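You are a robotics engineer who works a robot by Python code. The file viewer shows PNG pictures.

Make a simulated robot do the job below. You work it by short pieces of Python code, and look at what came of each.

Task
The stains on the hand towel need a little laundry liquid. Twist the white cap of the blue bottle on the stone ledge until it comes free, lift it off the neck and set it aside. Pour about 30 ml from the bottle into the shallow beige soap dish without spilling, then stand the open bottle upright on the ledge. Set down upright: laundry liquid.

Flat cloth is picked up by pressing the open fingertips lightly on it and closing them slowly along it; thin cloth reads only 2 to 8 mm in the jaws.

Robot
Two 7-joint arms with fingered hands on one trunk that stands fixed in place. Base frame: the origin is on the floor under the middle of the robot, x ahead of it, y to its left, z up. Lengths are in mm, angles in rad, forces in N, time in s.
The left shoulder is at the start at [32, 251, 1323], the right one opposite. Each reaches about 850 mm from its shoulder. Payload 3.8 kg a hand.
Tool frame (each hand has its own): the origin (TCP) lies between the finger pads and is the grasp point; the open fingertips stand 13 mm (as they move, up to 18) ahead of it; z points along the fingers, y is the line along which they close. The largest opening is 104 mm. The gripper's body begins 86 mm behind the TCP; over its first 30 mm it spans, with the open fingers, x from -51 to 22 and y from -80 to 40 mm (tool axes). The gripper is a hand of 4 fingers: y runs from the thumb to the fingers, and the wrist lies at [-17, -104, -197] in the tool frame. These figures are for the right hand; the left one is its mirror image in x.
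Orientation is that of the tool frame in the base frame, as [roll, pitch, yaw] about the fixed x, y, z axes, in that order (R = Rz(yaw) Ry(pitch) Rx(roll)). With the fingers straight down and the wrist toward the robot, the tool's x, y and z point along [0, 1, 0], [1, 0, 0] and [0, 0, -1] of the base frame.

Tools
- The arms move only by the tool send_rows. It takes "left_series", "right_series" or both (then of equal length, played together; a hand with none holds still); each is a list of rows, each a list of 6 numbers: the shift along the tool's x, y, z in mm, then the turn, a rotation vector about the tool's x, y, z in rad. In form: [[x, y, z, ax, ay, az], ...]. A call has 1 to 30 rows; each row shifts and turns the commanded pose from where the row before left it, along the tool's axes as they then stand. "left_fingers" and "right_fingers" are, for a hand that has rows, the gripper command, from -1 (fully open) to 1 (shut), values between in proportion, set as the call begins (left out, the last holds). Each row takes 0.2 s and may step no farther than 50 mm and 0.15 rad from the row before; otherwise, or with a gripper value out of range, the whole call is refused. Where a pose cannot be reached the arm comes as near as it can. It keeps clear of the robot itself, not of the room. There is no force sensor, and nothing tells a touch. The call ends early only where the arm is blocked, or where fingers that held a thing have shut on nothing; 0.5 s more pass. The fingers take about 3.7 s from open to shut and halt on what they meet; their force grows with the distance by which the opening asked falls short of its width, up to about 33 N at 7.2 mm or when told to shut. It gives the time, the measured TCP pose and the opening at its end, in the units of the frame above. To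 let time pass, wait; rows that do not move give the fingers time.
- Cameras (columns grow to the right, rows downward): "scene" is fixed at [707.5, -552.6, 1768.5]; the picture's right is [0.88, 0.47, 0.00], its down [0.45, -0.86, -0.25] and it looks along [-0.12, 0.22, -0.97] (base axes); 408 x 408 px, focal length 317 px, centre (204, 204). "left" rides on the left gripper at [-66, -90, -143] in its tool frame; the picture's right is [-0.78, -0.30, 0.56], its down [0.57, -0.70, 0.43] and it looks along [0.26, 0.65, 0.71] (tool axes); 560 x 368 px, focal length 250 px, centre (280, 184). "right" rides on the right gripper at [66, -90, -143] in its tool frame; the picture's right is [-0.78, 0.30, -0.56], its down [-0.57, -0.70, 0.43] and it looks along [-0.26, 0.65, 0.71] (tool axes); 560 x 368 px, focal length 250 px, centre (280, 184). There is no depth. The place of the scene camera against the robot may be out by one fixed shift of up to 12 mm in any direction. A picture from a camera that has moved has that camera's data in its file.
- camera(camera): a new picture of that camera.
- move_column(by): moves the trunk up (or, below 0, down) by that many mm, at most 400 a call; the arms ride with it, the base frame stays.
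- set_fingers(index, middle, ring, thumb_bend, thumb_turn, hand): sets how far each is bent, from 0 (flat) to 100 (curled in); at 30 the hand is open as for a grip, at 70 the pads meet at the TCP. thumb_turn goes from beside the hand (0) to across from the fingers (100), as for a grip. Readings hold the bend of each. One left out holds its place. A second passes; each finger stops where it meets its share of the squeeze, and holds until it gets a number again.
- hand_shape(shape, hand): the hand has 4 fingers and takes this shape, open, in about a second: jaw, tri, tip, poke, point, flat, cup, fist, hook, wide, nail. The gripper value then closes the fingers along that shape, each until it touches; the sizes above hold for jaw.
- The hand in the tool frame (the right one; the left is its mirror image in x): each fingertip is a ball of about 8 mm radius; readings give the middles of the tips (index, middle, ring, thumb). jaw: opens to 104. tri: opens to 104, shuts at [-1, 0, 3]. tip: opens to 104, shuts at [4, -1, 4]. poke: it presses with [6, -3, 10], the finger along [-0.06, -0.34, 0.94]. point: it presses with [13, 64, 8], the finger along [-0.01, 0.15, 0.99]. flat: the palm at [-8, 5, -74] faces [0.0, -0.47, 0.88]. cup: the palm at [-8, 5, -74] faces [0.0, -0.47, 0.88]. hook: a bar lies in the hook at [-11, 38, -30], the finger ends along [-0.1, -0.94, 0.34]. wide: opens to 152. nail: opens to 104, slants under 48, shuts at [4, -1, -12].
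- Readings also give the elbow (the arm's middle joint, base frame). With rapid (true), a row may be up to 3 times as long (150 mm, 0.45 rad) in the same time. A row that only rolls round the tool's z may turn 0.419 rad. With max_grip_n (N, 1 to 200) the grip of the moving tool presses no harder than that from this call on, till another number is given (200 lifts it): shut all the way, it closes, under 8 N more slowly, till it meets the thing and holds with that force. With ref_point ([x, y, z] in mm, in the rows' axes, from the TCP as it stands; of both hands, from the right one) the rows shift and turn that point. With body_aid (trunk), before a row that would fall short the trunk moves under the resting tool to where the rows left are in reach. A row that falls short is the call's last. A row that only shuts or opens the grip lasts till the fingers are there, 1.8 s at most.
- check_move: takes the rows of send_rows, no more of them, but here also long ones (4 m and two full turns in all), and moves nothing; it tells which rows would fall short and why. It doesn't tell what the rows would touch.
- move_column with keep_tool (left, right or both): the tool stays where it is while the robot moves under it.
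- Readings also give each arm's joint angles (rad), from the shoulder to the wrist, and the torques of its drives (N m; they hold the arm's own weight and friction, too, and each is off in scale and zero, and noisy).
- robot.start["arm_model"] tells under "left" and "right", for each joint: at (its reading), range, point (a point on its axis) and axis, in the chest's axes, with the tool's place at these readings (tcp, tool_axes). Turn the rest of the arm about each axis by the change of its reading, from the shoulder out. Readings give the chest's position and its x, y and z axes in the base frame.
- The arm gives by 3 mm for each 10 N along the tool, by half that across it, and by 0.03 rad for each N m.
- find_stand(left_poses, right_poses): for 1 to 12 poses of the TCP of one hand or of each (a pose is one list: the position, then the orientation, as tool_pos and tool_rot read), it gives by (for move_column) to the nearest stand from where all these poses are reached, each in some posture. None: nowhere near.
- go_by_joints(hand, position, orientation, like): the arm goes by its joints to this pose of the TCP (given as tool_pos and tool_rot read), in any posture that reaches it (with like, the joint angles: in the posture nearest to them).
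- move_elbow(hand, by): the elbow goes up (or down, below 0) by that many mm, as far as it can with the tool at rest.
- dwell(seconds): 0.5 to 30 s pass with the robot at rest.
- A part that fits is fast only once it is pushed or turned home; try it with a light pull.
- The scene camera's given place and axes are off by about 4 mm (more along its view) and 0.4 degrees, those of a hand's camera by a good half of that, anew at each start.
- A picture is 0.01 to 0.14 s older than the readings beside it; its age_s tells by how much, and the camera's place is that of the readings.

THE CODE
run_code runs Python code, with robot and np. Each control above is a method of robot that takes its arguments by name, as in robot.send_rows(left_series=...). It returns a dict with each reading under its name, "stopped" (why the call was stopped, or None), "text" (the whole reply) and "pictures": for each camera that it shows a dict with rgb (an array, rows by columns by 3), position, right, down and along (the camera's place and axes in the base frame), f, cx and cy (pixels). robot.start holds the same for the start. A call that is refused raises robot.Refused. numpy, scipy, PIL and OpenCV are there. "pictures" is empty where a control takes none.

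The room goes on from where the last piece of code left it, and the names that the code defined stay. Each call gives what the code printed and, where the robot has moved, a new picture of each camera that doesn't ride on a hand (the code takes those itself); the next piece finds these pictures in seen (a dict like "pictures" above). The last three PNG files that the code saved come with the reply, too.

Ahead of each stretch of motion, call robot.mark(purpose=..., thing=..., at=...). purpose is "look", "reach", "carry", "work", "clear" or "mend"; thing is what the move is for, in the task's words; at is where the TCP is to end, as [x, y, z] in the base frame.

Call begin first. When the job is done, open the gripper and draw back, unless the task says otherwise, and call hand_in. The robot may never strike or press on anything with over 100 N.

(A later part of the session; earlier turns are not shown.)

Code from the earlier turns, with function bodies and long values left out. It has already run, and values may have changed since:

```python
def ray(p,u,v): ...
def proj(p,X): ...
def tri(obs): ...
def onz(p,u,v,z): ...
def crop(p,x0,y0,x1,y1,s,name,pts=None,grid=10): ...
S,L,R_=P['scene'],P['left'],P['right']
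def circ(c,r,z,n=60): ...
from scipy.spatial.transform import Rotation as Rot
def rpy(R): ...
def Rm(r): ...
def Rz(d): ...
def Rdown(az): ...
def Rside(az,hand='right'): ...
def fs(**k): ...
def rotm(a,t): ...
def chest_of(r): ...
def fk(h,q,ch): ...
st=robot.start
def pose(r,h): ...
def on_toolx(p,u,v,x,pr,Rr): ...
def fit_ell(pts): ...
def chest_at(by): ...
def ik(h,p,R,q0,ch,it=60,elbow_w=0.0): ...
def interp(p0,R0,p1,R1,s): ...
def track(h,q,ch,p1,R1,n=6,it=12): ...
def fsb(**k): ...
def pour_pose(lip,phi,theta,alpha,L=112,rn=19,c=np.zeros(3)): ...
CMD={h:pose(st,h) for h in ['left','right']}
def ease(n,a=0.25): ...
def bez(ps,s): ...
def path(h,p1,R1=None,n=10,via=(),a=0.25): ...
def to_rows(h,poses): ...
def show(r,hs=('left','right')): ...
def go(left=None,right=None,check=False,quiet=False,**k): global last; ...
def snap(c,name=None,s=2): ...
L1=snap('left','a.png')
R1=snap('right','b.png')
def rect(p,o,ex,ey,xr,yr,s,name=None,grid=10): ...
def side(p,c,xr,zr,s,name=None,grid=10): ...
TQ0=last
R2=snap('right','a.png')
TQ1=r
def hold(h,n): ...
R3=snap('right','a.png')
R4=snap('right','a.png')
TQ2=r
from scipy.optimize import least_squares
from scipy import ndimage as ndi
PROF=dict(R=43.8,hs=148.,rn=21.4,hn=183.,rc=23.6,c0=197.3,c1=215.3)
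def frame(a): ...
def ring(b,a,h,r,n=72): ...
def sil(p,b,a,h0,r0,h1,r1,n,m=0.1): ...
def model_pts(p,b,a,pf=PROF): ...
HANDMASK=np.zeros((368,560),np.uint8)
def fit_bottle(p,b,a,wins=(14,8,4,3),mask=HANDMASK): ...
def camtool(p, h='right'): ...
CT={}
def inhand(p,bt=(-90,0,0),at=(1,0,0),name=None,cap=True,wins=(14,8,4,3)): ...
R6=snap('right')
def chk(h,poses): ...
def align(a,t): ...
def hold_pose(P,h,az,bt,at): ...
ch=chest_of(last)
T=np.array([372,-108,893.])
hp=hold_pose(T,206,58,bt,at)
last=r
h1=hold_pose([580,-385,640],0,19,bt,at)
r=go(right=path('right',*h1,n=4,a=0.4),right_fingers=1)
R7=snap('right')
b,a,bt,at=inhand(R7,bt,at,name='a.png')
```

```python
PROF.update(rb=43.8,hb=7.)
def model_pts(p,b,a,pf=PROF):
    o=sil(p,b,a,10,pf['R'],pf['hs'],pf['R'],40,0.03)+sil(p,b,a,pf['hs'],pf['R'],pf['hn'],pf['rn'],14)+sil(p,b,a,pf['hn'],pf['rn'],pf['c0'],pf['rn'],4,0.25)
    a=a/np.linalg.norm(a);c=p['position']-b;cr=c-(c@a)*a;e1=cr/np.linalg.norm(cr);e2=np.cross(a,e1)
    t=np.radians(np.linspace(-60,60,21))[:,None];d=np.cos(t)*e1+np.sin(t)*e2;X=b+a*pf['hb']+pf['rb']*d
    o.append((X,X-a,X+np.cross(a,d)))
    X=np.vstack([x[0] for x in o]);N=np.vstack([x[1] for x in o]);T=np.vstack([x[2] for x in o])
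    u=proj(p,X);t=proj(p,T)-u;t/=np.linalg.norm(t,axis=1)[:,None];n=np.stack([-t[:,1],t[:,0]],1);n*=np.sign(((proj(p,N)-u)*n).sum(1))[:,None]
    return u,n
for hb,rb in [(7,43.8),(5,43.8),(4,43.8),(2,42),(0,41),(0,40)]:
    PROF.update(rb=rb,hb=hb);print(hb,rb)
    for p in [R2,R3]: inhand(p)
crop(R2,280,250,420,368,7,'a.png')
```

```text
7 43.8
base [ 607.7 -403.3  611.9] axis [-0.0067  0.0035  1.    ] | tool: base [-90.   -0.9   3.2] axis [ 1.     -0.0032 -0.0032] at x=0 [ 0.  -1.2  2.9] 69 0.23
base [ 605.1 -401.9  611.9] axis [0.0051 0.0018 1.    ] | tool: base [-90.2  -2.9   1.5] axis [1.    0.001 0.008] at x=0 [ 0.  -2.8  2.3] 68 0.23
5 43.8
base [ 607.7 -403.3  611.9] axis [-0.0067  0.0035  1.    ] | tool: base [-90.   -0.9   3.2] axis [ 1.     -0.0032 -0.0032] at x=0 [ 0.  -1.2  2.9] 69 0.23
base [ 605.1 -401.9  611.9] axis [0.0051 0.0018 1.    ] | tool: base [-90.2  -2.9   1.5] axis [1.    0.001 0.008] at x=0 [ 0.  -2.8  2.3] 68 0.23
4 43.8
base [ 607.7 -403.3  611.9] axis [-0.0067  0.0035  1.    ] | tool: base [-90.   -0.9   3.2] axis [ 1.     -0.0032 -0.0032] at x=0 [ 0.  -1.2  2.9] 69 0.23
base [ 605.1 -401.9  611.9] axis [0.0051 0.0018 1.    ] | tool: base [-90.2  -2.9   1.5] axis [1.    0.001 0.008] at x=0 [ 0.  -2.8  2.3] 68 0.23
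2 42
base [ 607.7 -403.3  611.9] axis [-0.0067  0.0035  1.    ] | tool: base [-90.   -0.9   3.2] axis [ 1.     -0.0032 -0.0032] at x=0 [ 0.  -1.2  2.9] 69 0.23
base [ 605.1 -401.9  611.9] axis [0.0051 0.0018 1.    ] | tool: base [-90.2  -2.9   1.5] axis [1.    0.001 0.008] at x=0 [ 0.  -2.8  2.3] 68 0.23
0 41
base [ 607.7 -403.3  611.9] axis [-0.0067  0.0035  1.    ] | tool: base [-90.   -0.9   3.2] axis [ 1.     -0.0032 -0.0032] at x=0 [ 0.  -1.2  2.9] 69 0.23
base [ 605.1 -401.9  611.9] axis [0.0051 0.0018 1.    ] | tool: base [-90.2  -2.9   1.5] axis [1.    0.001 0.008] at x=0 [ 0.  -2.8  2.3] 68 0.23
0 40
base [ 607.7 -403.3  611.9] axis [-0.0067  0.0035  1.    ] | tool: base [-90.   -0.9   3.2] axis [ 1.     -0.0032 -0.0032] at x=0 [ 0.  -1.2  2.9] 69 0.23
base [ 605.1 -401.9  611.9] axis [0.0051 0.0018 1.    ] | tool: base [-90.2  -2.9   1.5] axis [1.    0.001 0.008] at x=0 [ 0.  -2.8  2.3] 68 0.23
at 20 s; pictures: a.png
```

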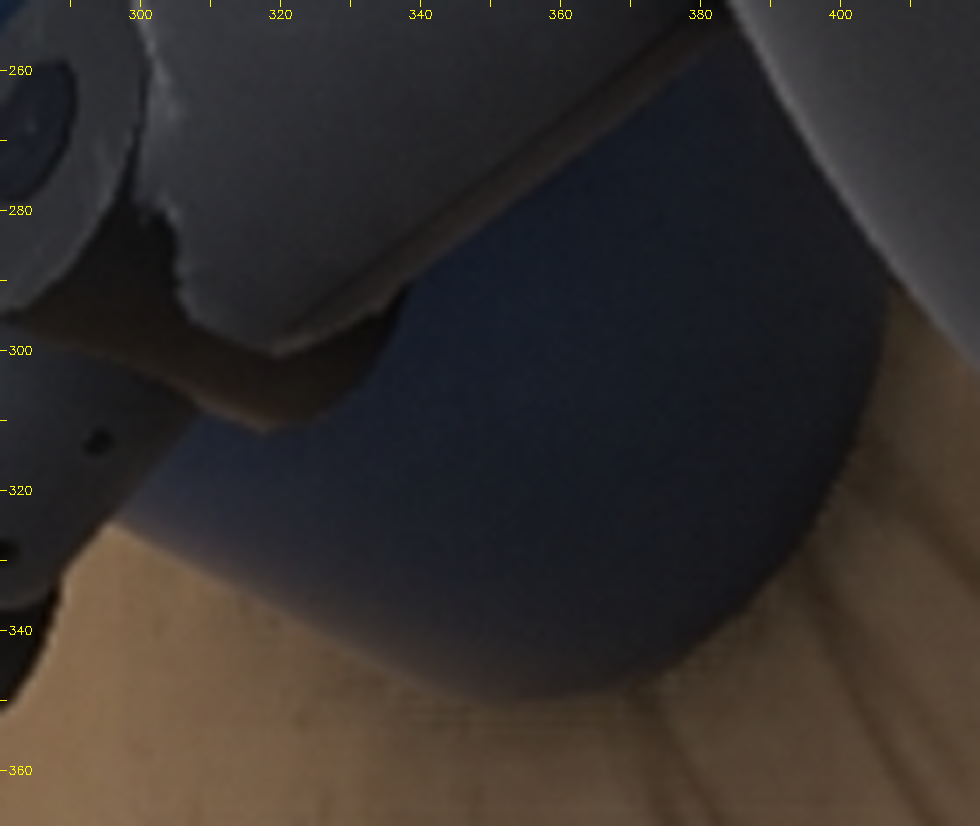

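```python
def fit_bottle(p,b,a,wins=(14,8,4),mask=HANDMASK,fine=(4,2.5,2)):
    im=p['rgb'].astype(float);bl=(im[...,2]-im[...,0])/(im.sum(2)+30)
    b=np.array(b,float);a=np.array(a,float)
    for k,w in enumerate(list(wins)+list(fine)):
        u,n=model_pts(p,b,a);s=np.arange(-w-2,w+2.01,0.125);Q=u[:,None]+n[:,None]*s[None,:,None];co=[Q[...,1]-.5,Q[...,0]-.5];ar=np.arange(len(u))
        if k<len(wins):
            v=ndi.map_coordinates(bl,co,order=1,mode='nearest')
            g=-ndi.gaussian_filter1d(ndi.map_coordinates(im[...,2]-im[...,0],co,order=1,mode='nearest'),6,axis=1,order=1)
            g[:,:16]=0;g[:,-16:]=0;i=g.argmax(1);ok=(g.max(1)>0.6)&(v[ar,np.maximum(i-16,0)]>0.08)
        else:
            g=np.sqrt(sum(ndi.gaussian_filter1d(ndi.map_coordinates(im[...,c],co,order=1,mode='nearest'),4,axis=1,order=1)**2 for c in range(3)))
            g[:,:16]=0;g[:,-16:]=0;i=g.argmax(1);ok=(g.max(1)>0.8)&(i>16)&(i<len(s)-17)
        E=Q[ar,i];ok&=(E[:,0]>2)&(E[:,0]<im.shape[1]-2)&(E[:,1]>2)&(E[:,1]<im.shape[0]-2)
        if mask is not None: ok&=mask[np.clip(E[:,1].astype(int),0,367),np.clip(E[:,0].astype(int),0,559)]==0
        a0,e1,e2=frame(a);m0=b+a0*140
        def un(x):
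            aa=a0+e1*x[3]/100+e2*x[4]/100;aa/=np.linalg.norm(aa);return m0+x[:3]-140*aa,aa
        def res(x):
            uu,nn=model_pts(p,*un(x));return ((uu-E)*nn).sum(1)[ok]
        o=least_squares(res,np.zeros(5),loss='soft_l1',f_scale=0.2);b,a=un(o.x)
    return b,a,ok.sum(),np.sqrt(np.mean(o.fun**2))
for hb,rb in [(7,43.8),(5,43.8),(4,43.8),(2,42),(0,41),(0,40)]:
    PROF.update(rb=rb,hb=hb);print(hb,rb)
    for p in [R2,R3,R6,R7]: inhand(p)
```

```text
7 43.8
base [ 606.4 -403.4  612. ] axis [-0.0021  0.0057  1.    ] | tool: base [-90.   -1.1   1.9] axis [ 1.     -0.0042  0.0018] at x=0 [ 0.  -1.5  2.1] 83 0.43
base [ 602.2 -402.   612.1] axis [0.0228 0.0035 0.9997] | tool: base [-90.   -3.5  -1.3] axis [0.9997 0.004  0.0255] at x=0 [ 0.  -3.2  1. ] 96 0.61
base [ 592.5 -397.6  627.1] axis [0.0994 0.0112 0.995 ] | tool: base [-97.8  -5.9  -5.8] axis [0.9948 0.0169 0.1   ] at x=0 [ 0.  -4.2  4. ] 92 0.56
base [ 574.4 -385.9  638.5] axis [0.0261 0.0116 0.9996] | tool: base [-97.9  -5.8  -5.9] axis [0.9949 0.0144 0.1   ] at x=0 [ 0.  -4.4  3.9] 88 0.64
5 43.8
base [ 605.6 -403.5  611.9] axis [0.003 0.006 1.   ] | tool: base [-90.   -1.3   1.2] axis [ 1.     -0.0031  0.0069] at x=0 [ 0.  -1.6  1.8] 93 0.52
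base [ 604.9 -402.2  612. ] axis [0.0027 0.0053 1.    ] | tool: base [-90.1  -2.6   1.2] axis [ 1.     -0.003   0.0066] at x=0 [ 0.  -2.9  1.8] 96 0.45
base [ 595.2 -397.7  626.8] axis [0.0797 0.0119 0.9967] | tool: base [-98.1  -5.1  -3.2] axis [0.9966 0.011  0.0812] at x=0 [ 0.  -4.   4.8] 91 0.46
base [ 577.1 -385.7  638.5] axis [0.0078 0.01   0.9999] | tool: base [-98.1  -5.2  -3.3] axis [0.9966 0.0098 0.0823] at x=0 [ 0.  -4.2  4.8] 88 0.58
4 43.8
base [ 606.9 -403.6  611.8] axis [-0.007  0.007  1.   ] | tool: base [-90.1  -0.8   2.4] axis [ 1.     -0.0067 -0.0025] at x=0 [ 0.  -1.4  2.2] 92 0.44
base [ 606.1 -402.3  612. ] axis [-0.0062  0.0062  1.    ] | tool: base [-90.1  -2.2   2.3] axis [ 1.     -0.0062 -0.0018] at x=0 [ 0.  -2.8  2.2] 96 0.39
base [ 596.5 -397.7  626.7] axis [0.0701 0.0123 0.9975] | tool: base [-98.2  -4.7  -2. ] axis [0.9974 0.0081 0.072 ] at x=0 [ 0.  -3.9  5.1] 90 0.45
base [ 578.3 -385.7  638.5] axis [-0.0015  0.01    0.9999] | tool: base [-98.2  -4.7  -2.1] axis [0.9973 0.0068 0.0736] at x=0 [ 0.  -4.1  5.1] 87 0.55
2 42
base [ 606.5 -403.5  611.9] axis [-0.0033  0.0059  1.    ] | tool: base [-90.   -1.1   2. ] axis [ 1.     -0.0047  0.0008] at x=0 [ 0.  -1.5  2.1] 92 0.41
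base [ 605.7 -402.2  612. ] axis [-0.0032  0.0052  1.    ] | tool: base [-90.1  -2.4   2. ] axis [ 1.     -0.0044  0.0008] at x=0 [ 0.  -2.8  2.1] 96 0.42
base [ 596.3 -397.7  626.8] axis [0.0723 0.0117 0.9973] | tool: base [-98.1  -4.8  -2.2] axis [0.9972 0.0093 0.074 ] at x=0 [ 0.  -3.9  5.1] 90 0.4
base [ 577.9 -385.7  638.5] axis [0.0017 0.01   0.9999] | tool: base [-98.2  -4.9  -2.5] axis [0.997  0.0079 0.0765] at x=0 [ 0.  -4.1  5. ] 88 0.47
0 41
base [ 607.2 -403.4  612. ] axis [-0.0078  0.0057  1.    ] | tool: base [-89.9  -0.9   2.7] axis [ 1.     -0.0056 -0.0036] at x=0 [ 0.  -1.4  2.4] 92 0.42
base [ 606.3 -402.2  612. ] axis [-0.0081  0.0057  1.    ] | tool: base [-90.1  -2.2   2.6] axis [ 1.     -0.0062 -0.0038] at x=0 [ 0.  -2.8  2.3] 96 0.41
base [ 597.1 -397.6  626.8] axis [0.0667 0.0112 0.9977] | tool: base [-98.1  -4.7  -1.4] axis [0.9976 0.0083 0.0684] at x=0 [ 0.  -3.9  5.3] 90 0.43
base [ 578.9 -385.6  638.5] axis [-0.0054  0.009   0.9999] | tool: base [-98.3  -4.7  -1.6] axis [0.9976 0.0064 0.0696] at x=0 [ 0.  -4.1  5.3] 87 0.44
0 40
base [ 605.8 -403.2  612. ] axis [0.003  0.0042 1.    ] | tool: base [-89.9  -1.5   1.4] axis [ 1.     -0.0013  0.0064] at x=0 [ 0.  -1.6  1.9] 91 0.53
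base [ 605.  -402.1  612. ] axis [0.0027 0.0043 1.    ] | tool: base [-90.1  -2.7   1.3] axis [ 1.     -0.002   0.0063] at x=0 [ 0.  -2.9  1.9] 96 0.5
base [ 595.7 -397.6  626.8] axis [0.0766 0.0109 0.997 ] | tool: base [-98.1  -5.1  -2.7] axis [0.9969 0.0112 0.0779] at x=0 [ 0. -4.  5.] 90 0.44
base [ 577.3 -385.6  638.6] axis [0.0071 0.009  0.9999] | tool: base [-98.1  -5.2  -3.1] axis [0.9966 0.0105 0.0813] at x=0 [ 0.  -4.2  4.9] 89 0.49
at 20 s; pictures: none, as the robot has not moved
```

```python
PROF.update(rb=41.3,hb=1.)
b,a,bt,at=inhand(R7)
hp=hold_pose(T,206,58,bt,at)
pR=path('right',hp[0],hp[1],21,via=[[400,-280,770]],a=0.2)
pL=path('left',T+[0,0,48],Rdown(-222),21,a=0.2)
r=go(pL,pR,check=True)
print([round(float(np.linalg.norm((p+R@(bt+at*140))[:2]-[455,-107])),0) for p,R in pR])
if 'fall short' not in r['text']:
    robot.mark(purpose='carry',thing='blue bottle',at=hp[0].round().tolist())
    r=go(pL,pR,left_fingers=-0.45)
    R8=snap('right');b,a,bt,at=inhand(R8,bt,at,name='a.png');L8=snap('left','b.png');S8=snap('scene');crop(S8,80,0,280,200,5,'c.png')
    print('cap mid',b+a*206.3)
```

```text
base [ 578.1 -385.7  638.5] axis [0.0003 0.0098 1.    ] | tool: base [-98.2  -4.8  -2.4] axis [0.9971 0.0076 0.0752] at x=0 [ 0.  -4.1  5.1] 88 0.42
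left_series 21 1.9 0.142
right_series 21 21.2 0.041
every row is in reach
left fingertips at the last pose, as now bent (base frame): [[335.0, -59.0, 938.0], [319.0, -76.0, 937.0], [357.0, -135.0, 994.0], [416.0, -148.0, 940.0]]
right fingertips at the last pose, as now bent (base frame): [[410.0, -134.0, 796.0], [411.0, -133.0, 775.0], [410.0, -136.0, 752.0], [326.0, -83.0, 785.0]]
[302.0, 295.0, 285.0, 270.0, 253.0, 236.0, 219.0, 202.0, 186.0, 169.0, 154.0, 138.0, 124.0, 111.0, 99.0, 90.0, 84.0, 82.0, 82.0, 83.0, 83.0]
t 24.4 stopped None chest [77.5, -1.0, 1073.3] [0.9795, 0.0003, -0.2014]
left [ 370.8 -106.2  939.4] err [-1.2  1.8 -1.6] [ 0.09  0.27 -0.07] w 75.9 [41.0, 41.0, 95.0, 41.0, 99.0]
   q [2.03, -0.377, -1.646, 1.1, 2.321, -2.004, -2.321] tq [13.8, 2.04, 5.76, -1.14, 0.29, -0.84, 0.13] elb [372.1, 103.6, 1141.7]
   tips [[-11.0, 44.7, 3.6], [10.9, 45.1, 3.4], [29.2, -6.8, -53.8], [-0.3, -45.3, 2.7]]
right [ 371.1 -114.   784.7] err [-1.7  0.4 -0.4] [0.14 0.18 0.08] w 88.8 [43.0, 43.0, 42.0, 35.0, 98.0]
   q [-0.487, 0.412, -0.367, 2.229, 0.799, 0.25, 0.88] tq [0.14, 0.5, 0.93, 8.82, -0.33, 1.76, 0.26] elb [-70.8, -371.2, 822.5]
   tips [[10.8, 42.8, 3.8], [-11.6, 42.7, 4.8], [-32.9, 43.9, 0.0], [-0.2, -54.7, 2.2]]
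base [ 371.5 -109.7  686.9] axis [-0.0033 -0.0108  0.9999] | tool: base [-98.8  -5.2  -1. ] axis [0.9979 0.0086 0.0644] at x=0 [ 0.  -4.4  5.4] 92 0.61
cap mid [ 370.84122446 -111.95089067  893.15473942]
at 24 s; pictures: scene, a.png, b.png, c.png
```

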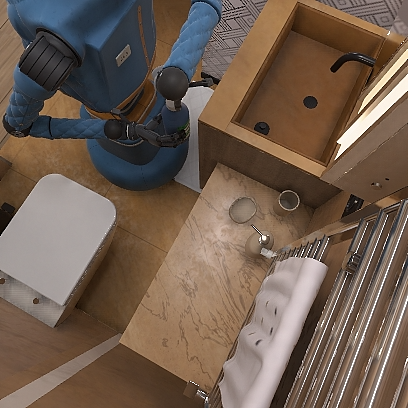

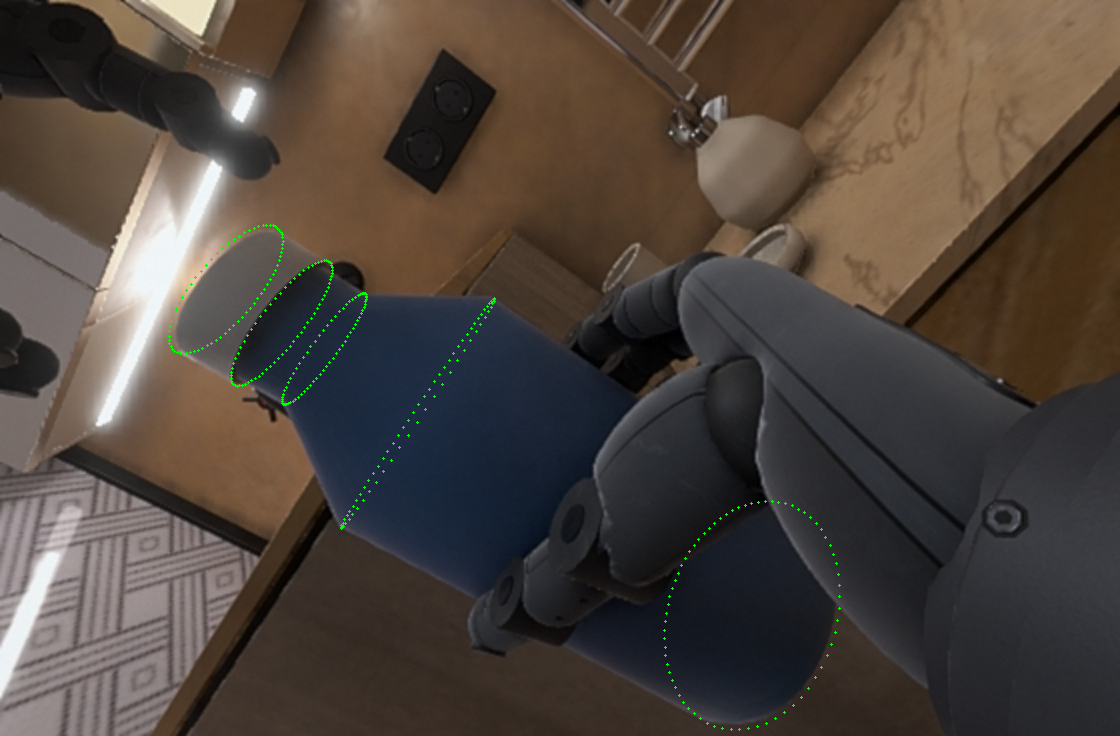

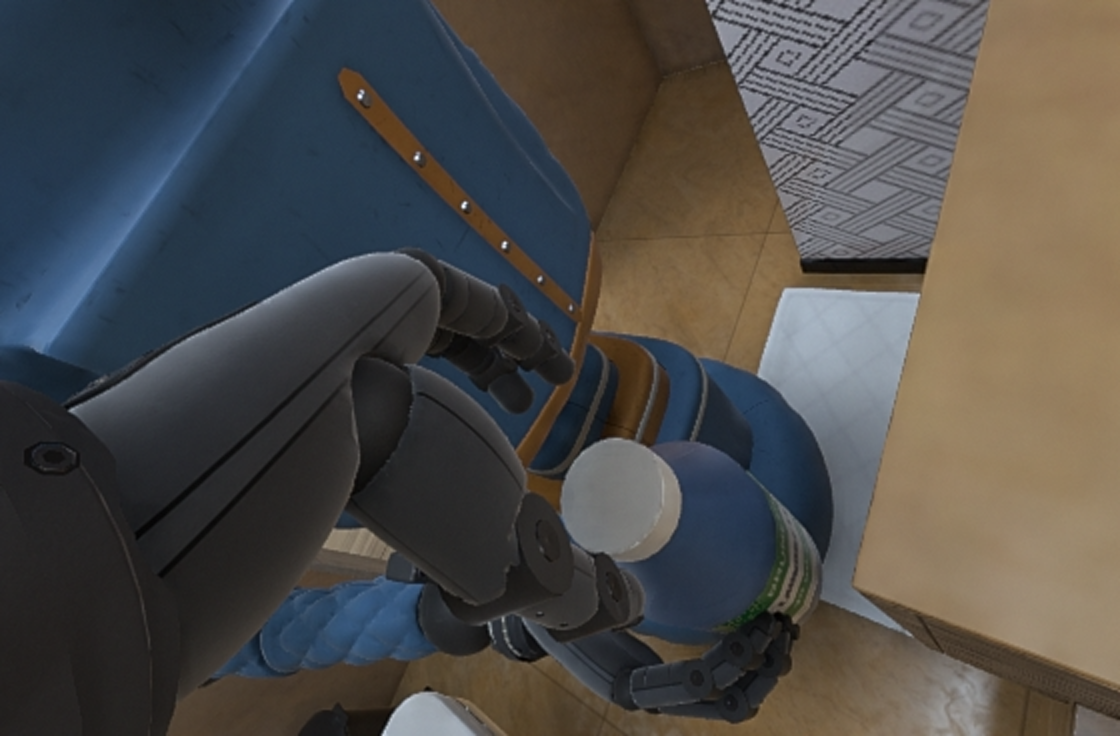

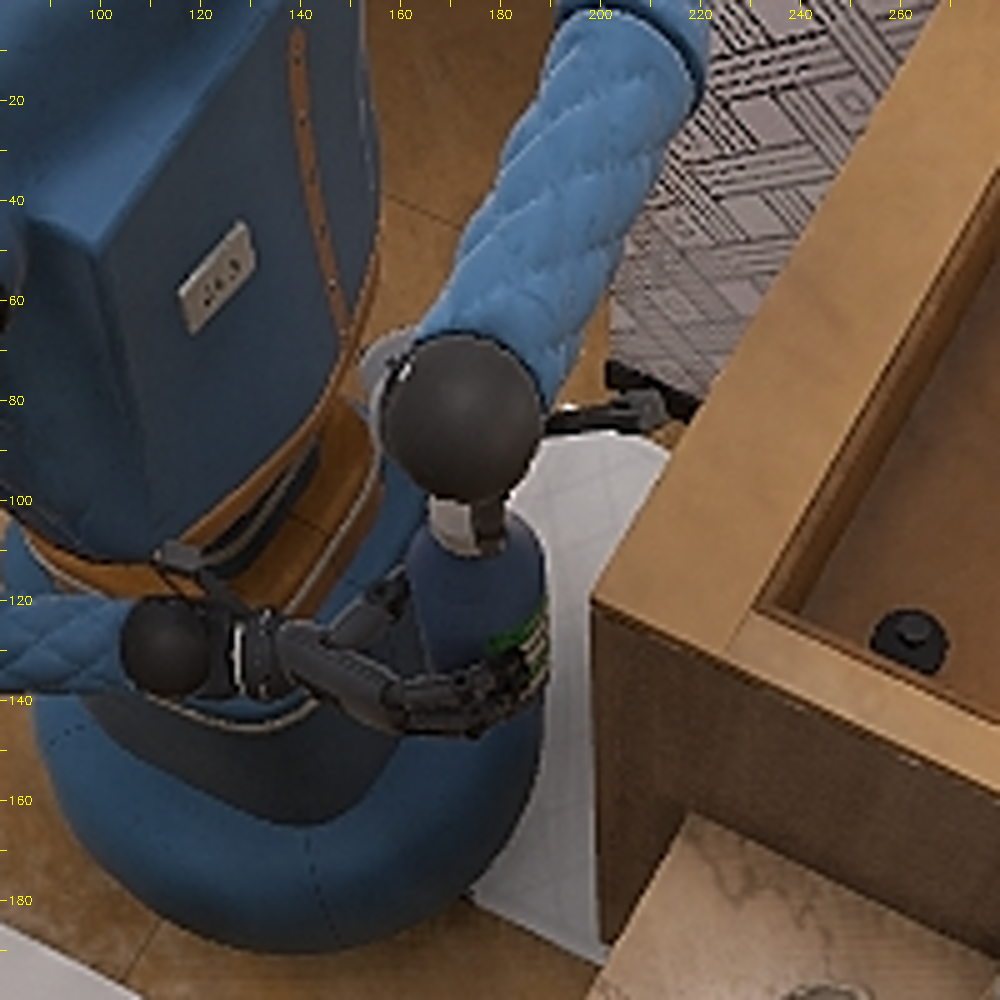

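```python
def tipsW(r,h): p,R=pose(r,h);return np.array(r[h+'_fingertips'])@R.T+p
pp,RR=camtool(R8);bt=np.array([-98.2,-4.8,-2.4]);at=np.array([0.9971,0.0076,0.0752]);b=pp+RR@bt;a=RR@at
print(b+a*206.3,a)
pts=np.vstack([ring(b,a,215.3,23.6),ring(b,a,197.3,23.6),ring(b,a,148,43.8),tipsW(last,'left'),tipsW(last,'right')])
crop(L8,230,160,430,360,5,'a.png',pts);crop(R8,0,50,220,250,5,'b.png',pts)
print(camtool(L8,'left')[0],pose(last,'left')[0],pp,pose(last,'right')[0])
print('counter corner',tri([(L8,856/2,588/2),(R_,162/2,181/2),(L,771/2,360/2),(L1,600/2,565/2)]))
print('counter back corner',tri([(R8,507/2,228/2),(L,556/2,98/2)]))
```

```text
[ 371.43365649 -111.38901476  893.69601719] [ 0.00159784 -0.00105855  0.99995877]
[ 369.89478046 -105.35671415  940.36807018] [ 370.8 -106.2  939.4] [ 372.04638713 -117.65725534  785.53237738] [ 371.1 -114.   784.7]
counter corner (array([ 454.6, -103.4,  852.4]), [3.0, 7.5, 4.1, 9.9])
counter back corner (array([ 957.1, -106.2,  860.6]), [0.9, 0.9])
at 24 s; pictures: a.png, b.png
```

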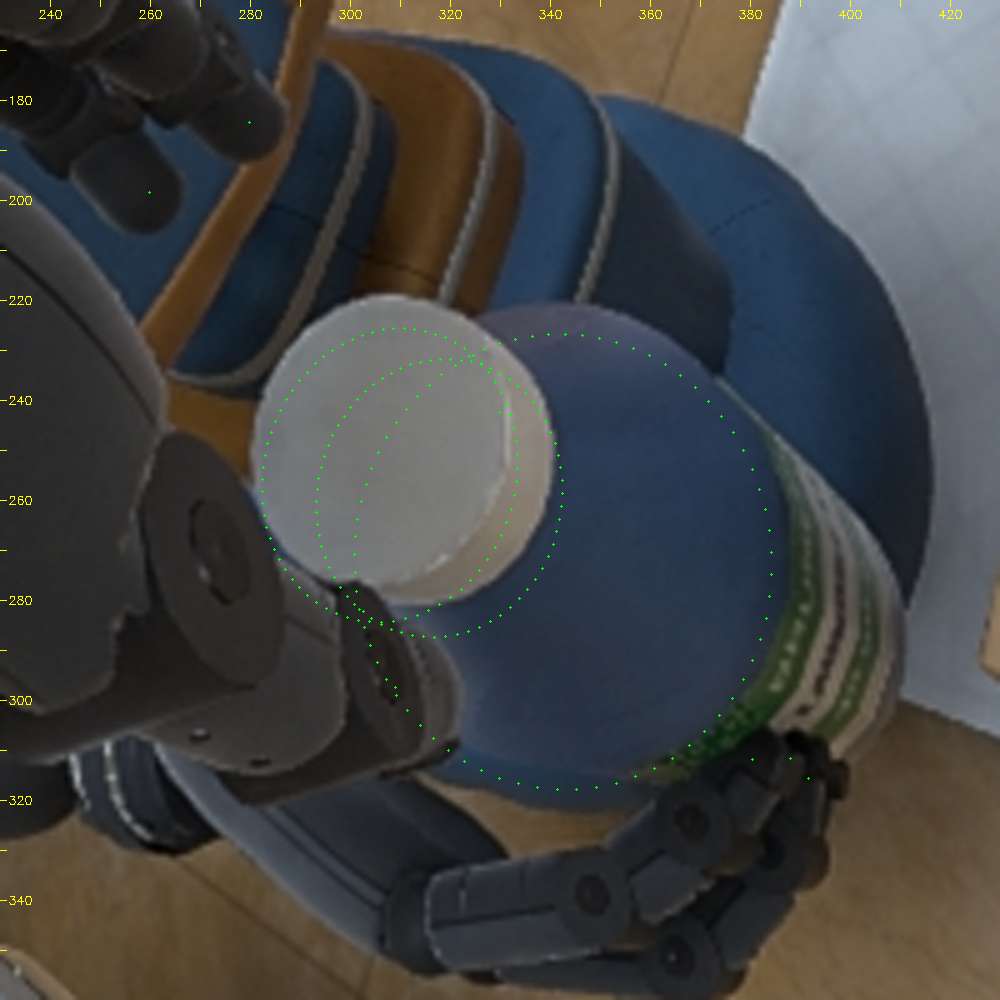

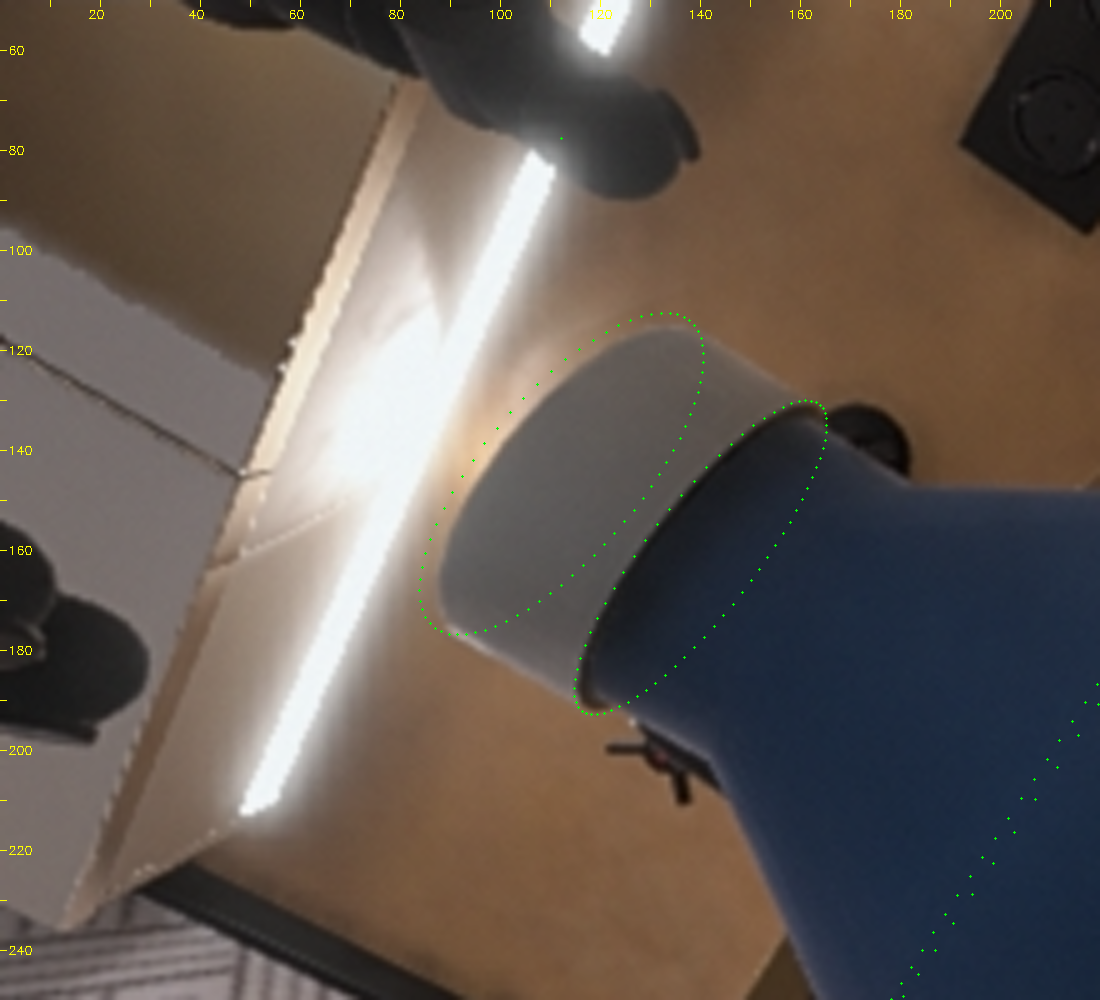

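```python
for nm,p,r,h in [('R_',R_,st,'right'),('R1',R1,TQ0,'right'),('R2',R2,TQ1,'right'),('R4',R4,TQ2,'right'),('R8',R8,last,'right'),('L',L,st,'left'),('L1',L1,TQ0,'left'),('L8',L8,last,'left')]:
    pp,RR=pose(r,h);nom=np.array([66 if h=='right' else -66,-90,-143.])
    Rc=np.stack([p['right'],p['down'],p['along']],1)
    print(nm,(RR.T@(p['position']-pp)).round(1),'world off',(p['position']-pp-RR@nom).round(1),np.degrees(Rot.from_matrix(RR.T@Rc@CT[h][1].T).as_rotvec()).round(2))
for k in range(2):
    print(snap('right')['position'],snap('left')['position'])
print(R8['position'],L8['position'])
r=robot.check_move(left_series=[[0,0,0,0,0,0]],right_series=[[0,0,0,0,0,0]]);print(r['text'])
print(tipsW(last,'left').round(1),tipsW(last,'right').round(1))
print(proj(R8,tipsW(last,'left')))
```

```text
R_ [  64.6  -89.8 -142.7] world off [ 0.2 -1.4 -0.3] [0. 0. 0.]
R1 [  64.9  -88.8 -145.2] world off [-1.8 -1.7 -1.1] [ 0.03 -0.12 -0.07]
R2 [  64.3  -89.1 -143.8] world off [-0.6 -1.1 -1.7] [-0.02 -0.07 -0.16]
R4 [  64.9  -88.2 -144.4] world off [-0.9 -2.1 -1.1] [-0.16 -0.05 -0.12]
R8 [  65.5  -87.5 -145. ] world off [ 1.1 -3.  -0.7] [-0.12 -0.02 -0.13]
L [ -66.3  -91.5 -144.2] world off [-1.5 -0.3  1.2] [-0.  0.  0.]
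L1 [ -64.8  -90.  -144.7] world off [1.2 0.1 1.7] [ 0.04 -0.02 -0.09]
L8 [ -66.4  -90.3 -145.1] world off [0.5 0.1 2.1] [-0.04 -0.01 -0.06]
[ 217.6 -194.5  838.7] [ 483.  -117.6 1084. ]
[ 217.6 -194.5  838.7] [ 483.  -117.6 1084. ]
[ 217.6 -194.5  838.7] [ 483.  -117.6 1084. ]
every row is in reach
left fingertips at the last pose, as now bent (base frame): [[345.0, -69.0, 937.0], [330.0, -86.0, 937.0], [357.0, -135.0, 995.0], [406.0, -138.0, 938.0]]
right fingertips at the last pose, as now bent (base frame): [[410.0, -134.0, 796.0], [411.0, -133.0, 775.0], [410.0, -136.0, 752.0], [326.0, -83.0, 785.0]]
[[ 345.   -68.1  936. ]
 [ 330.   -84.1  936.2]
 [ 356.5 -132.5  993.2]
 [ 404.6 -136.3  936.5]] [[ 409.  -134.1  795.9]
 [ 410.4 -131.8  773.6]
 [ 409.8 -135.2  752.1]
 [ 325.8  -83.2  784.5]]
[[ -5.79660871 184.44239166]
 [-31.64370157 168.93970994]
 [-72.55707793   2.12863587]
 [112.25128317  77.78452218]]
at 24 s; pictures: scene
```

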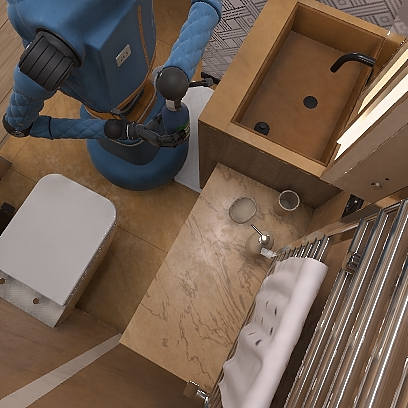

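```python
capR=b+a*215
tw=tipsW(last,'left')
def res(d):
    return np.r_[(proj(L8,capR+d)-[306.0,248.3])*2,proj(R8,tw[3]-d)-[125,78.5],(proj(R8,tw[0]-d)-[14,182])*0.6]
o=least_squares(res,np.zeros(3));dl=o.x;print(dl,o.fun.round(1),capR+dl)
pts=np.vstack([ring(b+dl,a,215,23),ring(b+dl,a,197.3,23.6),ring(b+dl,a,148,43.8),ring(b+dl,a,5,43.8)])
crop(L8,230,160,430,360,5,'a.png',pts)
def balls(p,C,r=8):
    out=[]
    for c in C: out.append(ring(c,c-p['position'],0,r,20))
    return np.vstack(out)
crop(R8,0,50,220,250,5,'b.png',balls(R8,tw-dl))
```

```text
[0.75041915 4.11795592 6.96966064] [-2.  -2.6 -1.3  0.3 -3.4  2.4] [ 372.19797681 -107.28026825  909.3653191 ]
at 24 s; pictures: a.png, b.png
```

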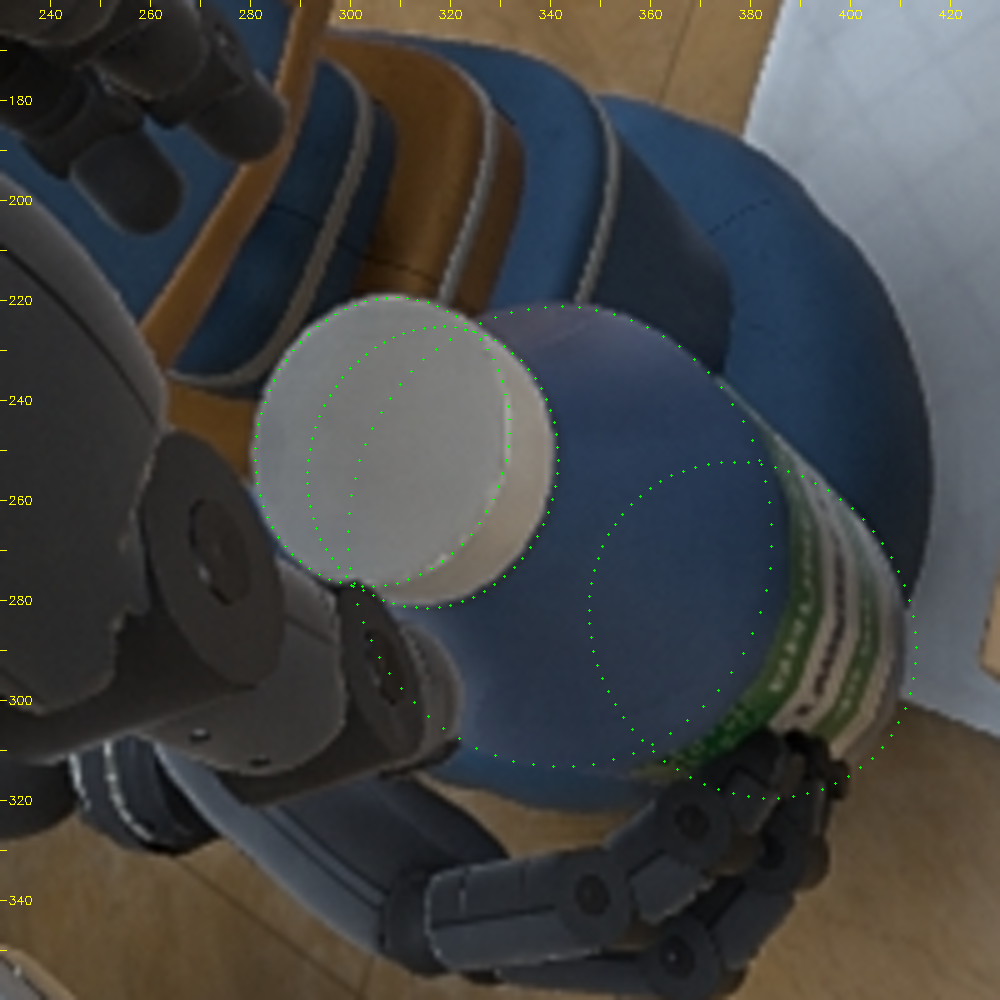

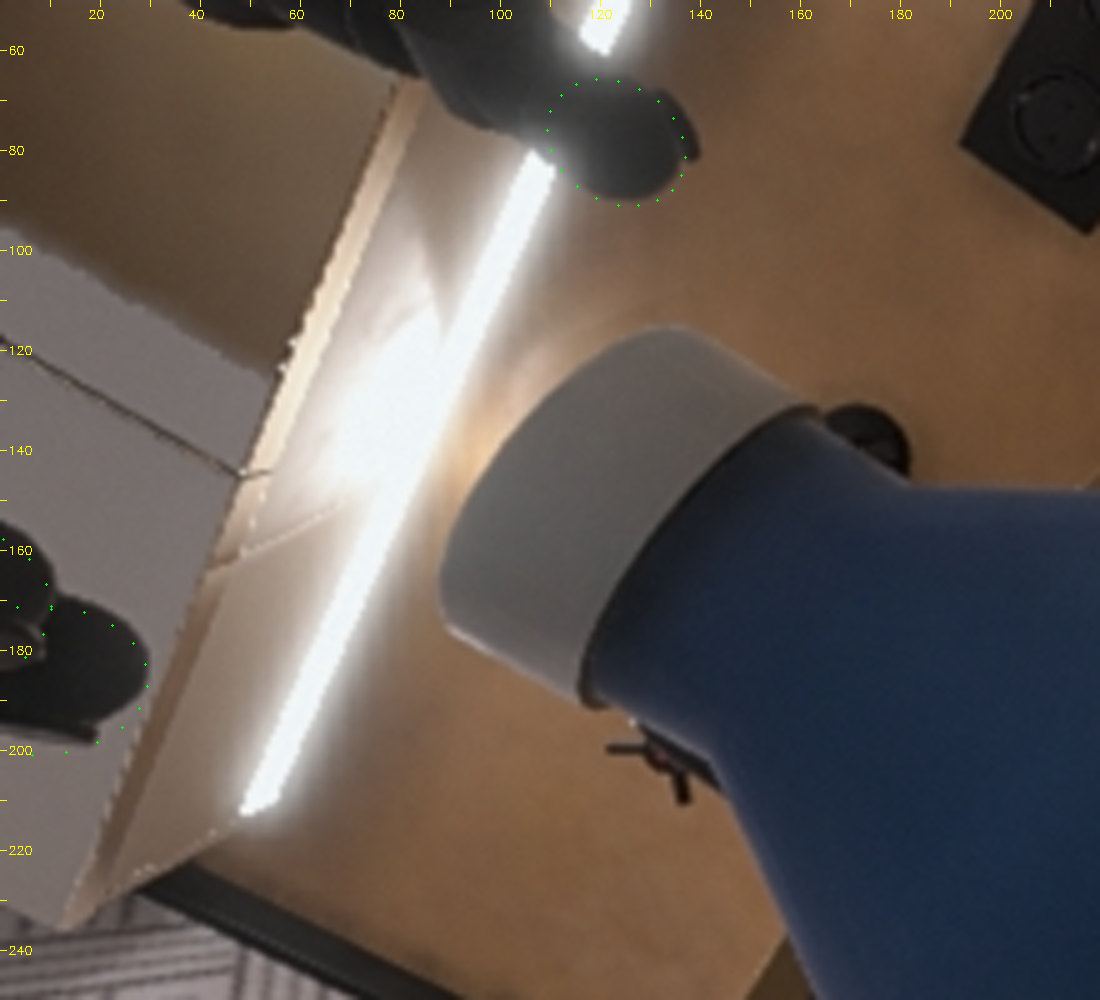

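```python
CG=np.array([372.5,-108.3,903.5])
robot.mark(purpose='reach',thing='white cap',at=CG.round().tolist())
r=go(left=path('left',CG,n=4,a=0.4),left_fingers=-0.2)
R9=snap('right');L9=snap('left')
tw=tipsW(last,'left')
crop(L9,200,160,400,360,5,'a.png',balls(L9,tw));side(R9,capR[:2],(-70,70),(840,960),7,'b.png')
b,a,bt2,at2=inhand(R9,bt,at)
```

```text
t 25.7 stopped None chest [77.5, -1.0, 1073.3] [0.9795, 0.0003, -0.2014]
left [ 372.7 -106.5  902.8] err [ 0.2  1.8 -0.7] [ 0.13  0.23 -0.01] w 62.9 [46.0, 46.0, 95.0, 46.0, 99.0]
   q [1.955, -0.379, -1.682, 1.114, 2.258, -1.96, -2.33] tq [14.43, 1.83, 5.77, -0.68, 0.32, -0.8, 0.17] elb [378.7, 101.0, 1122.8]
   tips [[-9.9, 38.5, 3.9], [10.5, 39.5, 3.8], [29.2, -6.8, -53.8], [-0.7, -39.9, 2.6]]
right [ 371.2 -114.3  784.7] err [-1.6  0.1 -0.4] [0.14 0.18 0.08] w 89.2 [43.0, 43.0, 42.0, 36.0, 98.0]
   q [-0.487, 0.414, -0.365, 2.229, 0.799, 0.251, 0.88] tq [-0.2, 0.16, 0.79, 9.06, -0.34, 1.73, 0.22] elb [-70.8, -371.2, 822.5]
   tips [[10.8, 42.8, 3.8], [-11.6, 42.7, 4.8], [-32.8, 44.6, 0.5], [-0.2, -54.7, 2.2]]
ex [ 0.476 -0.879  0.   ] D 174.9 camz 838.6
base [ 371.2 -110.6  687. ] axis [-0.0008 -0.0044  1.    ] | tool: base [-98.6  -5.3  -1.8] axis [0.9974 0.0075 0.0713] at x=0 [ 0.  -4.5  5.3] 94 0.59
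at 26 s; pictures: scene, a.png, b.png
```

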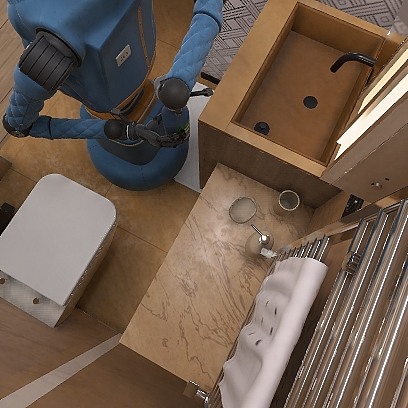

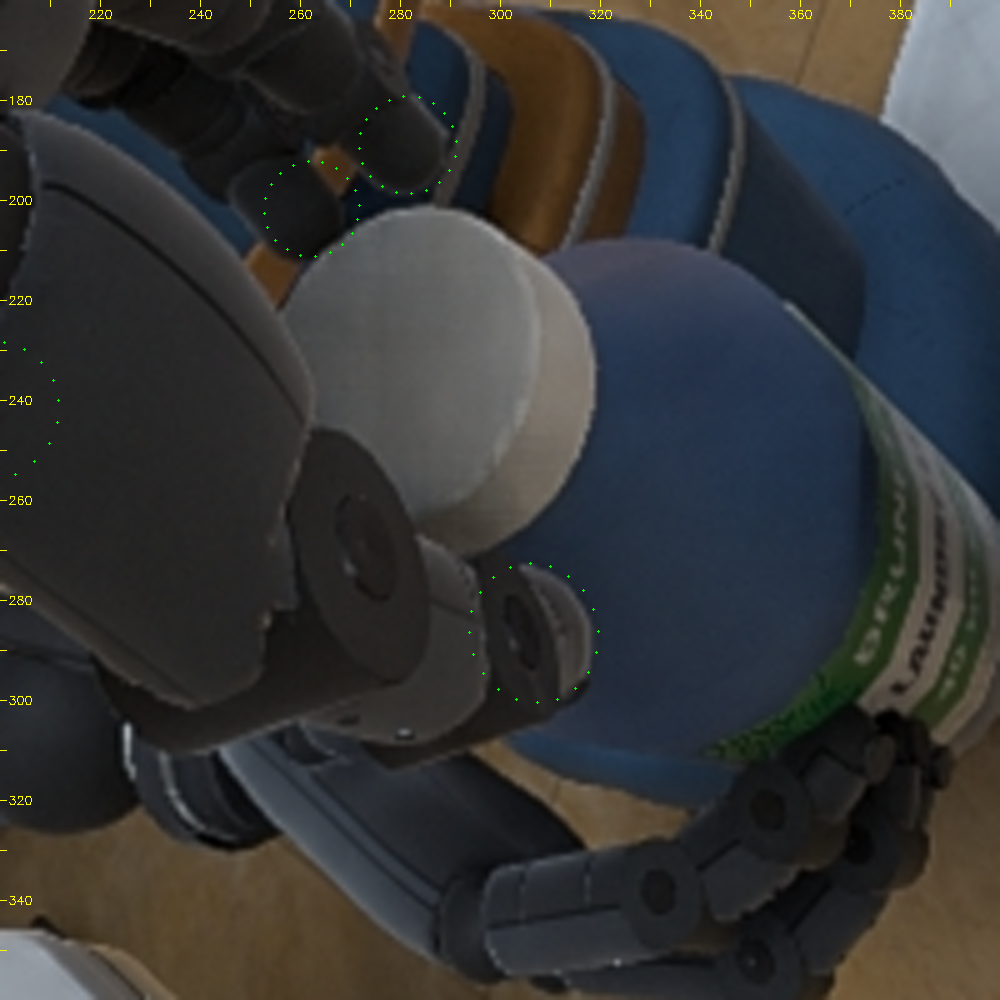

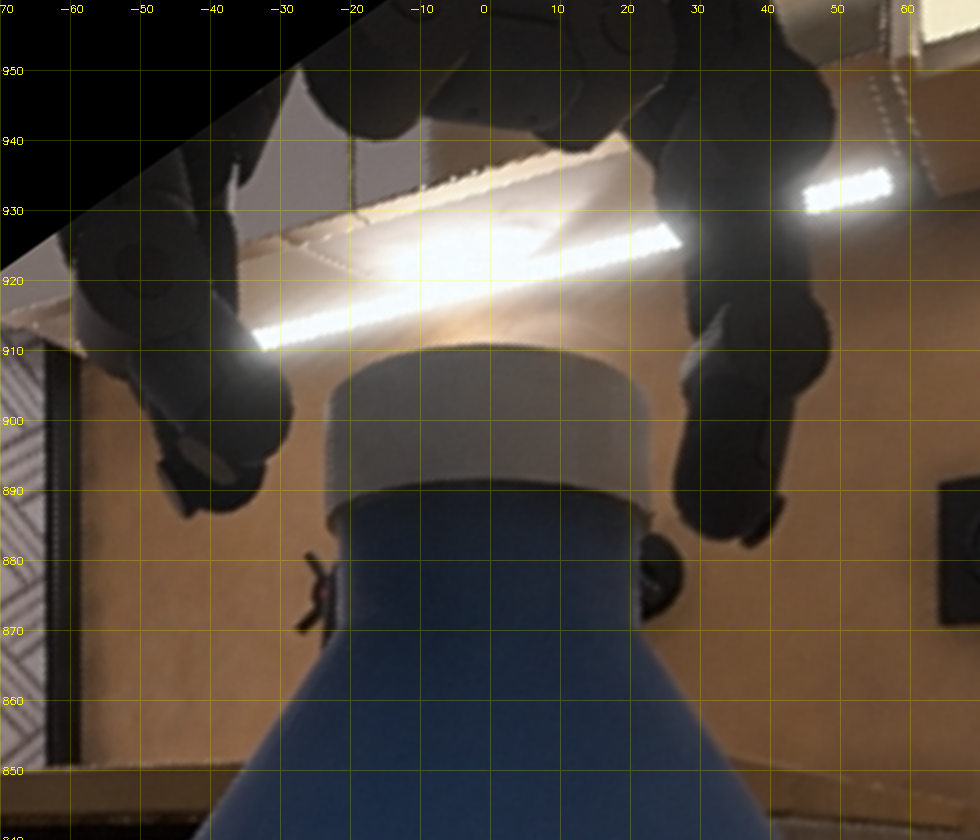

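```python
r=go(left=hold('left',3),left_fingers=1)
R10=snap('right');L10=snap('left');S10=snap('scene');r10=r
tw=tipsW(last,'left')
crop(L10,200,160,420,360,5,'a.png',balls(L10,tw));side(R10,capR[:2],(-70,70),(840,960),7,'b.png')
b,a,bt2,at2=inhand(R10,bt,at)
print([l for l in r['text'].split('\n') if 'allow' in l])
```

```text
t 28.0 stopped None chest [77.5, -1.0, 1073.3] [0.9795, 0.0003, -0.2014]
left [ 372.7 -106.5  903. ] err [ 0.2  1.8 -0.5] [0.17 0.28 0.1 ] w 33.4 [56.0, 56.0, 100.0, 60.0, 100.0]
   q [1.955, -0.379, -1.681, 1.114, 2.26, -1.958, -2.328] tq [14.83, 1.88, 5.68, -0.12, 0.28, -0.75, 0.01] elb [378.7, 101.0, 1122.8]
   tips [[-9.0, 26.5, 3.9], [10.9, 26.4, 3.8], [30.2, -5.6, -63.4], [0.1, -27.9, 2.9]]
right [ 371.3 -114.4  784.6] err [-1.5  0.  -0.5] [ 0.14  0.28 -0.03] w 88.5 [43.0, 43.0, 43.0, 35.0, 98.0]
   q [-0.487, 0.41, -0.365, 2.229, 0.799, 0.251, 0.88] tq [-0.23, 0.67, 0.64, 9.15, -0.4, 1.71, 0.21] elb [-74.5, -371.8, 820.7]
   tips [[10.8, 42.8, 3.8], [-11.6, 42.7, 4.8], [-33.1, 41.9, 1.1], [-0.2, -56.1, 3.3]]
ex [ 0.473 -0.881  0.   ] D 176.2 camz 839.6
base [ 369.1 -109.9  687.9] axis [ 0.0021 -0.0135  0.9999] | tool: base [-98.4  -5.9  -1.2] axis [0.9978 0.0112 0.0648] at x=0 [ 0.  -4.8  5.2] 94 0.73
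["left joints allow a turn about the tool's z of: [0.175, -2.793]"]
at 28 s; pictures: scene, a.png, b.png
```

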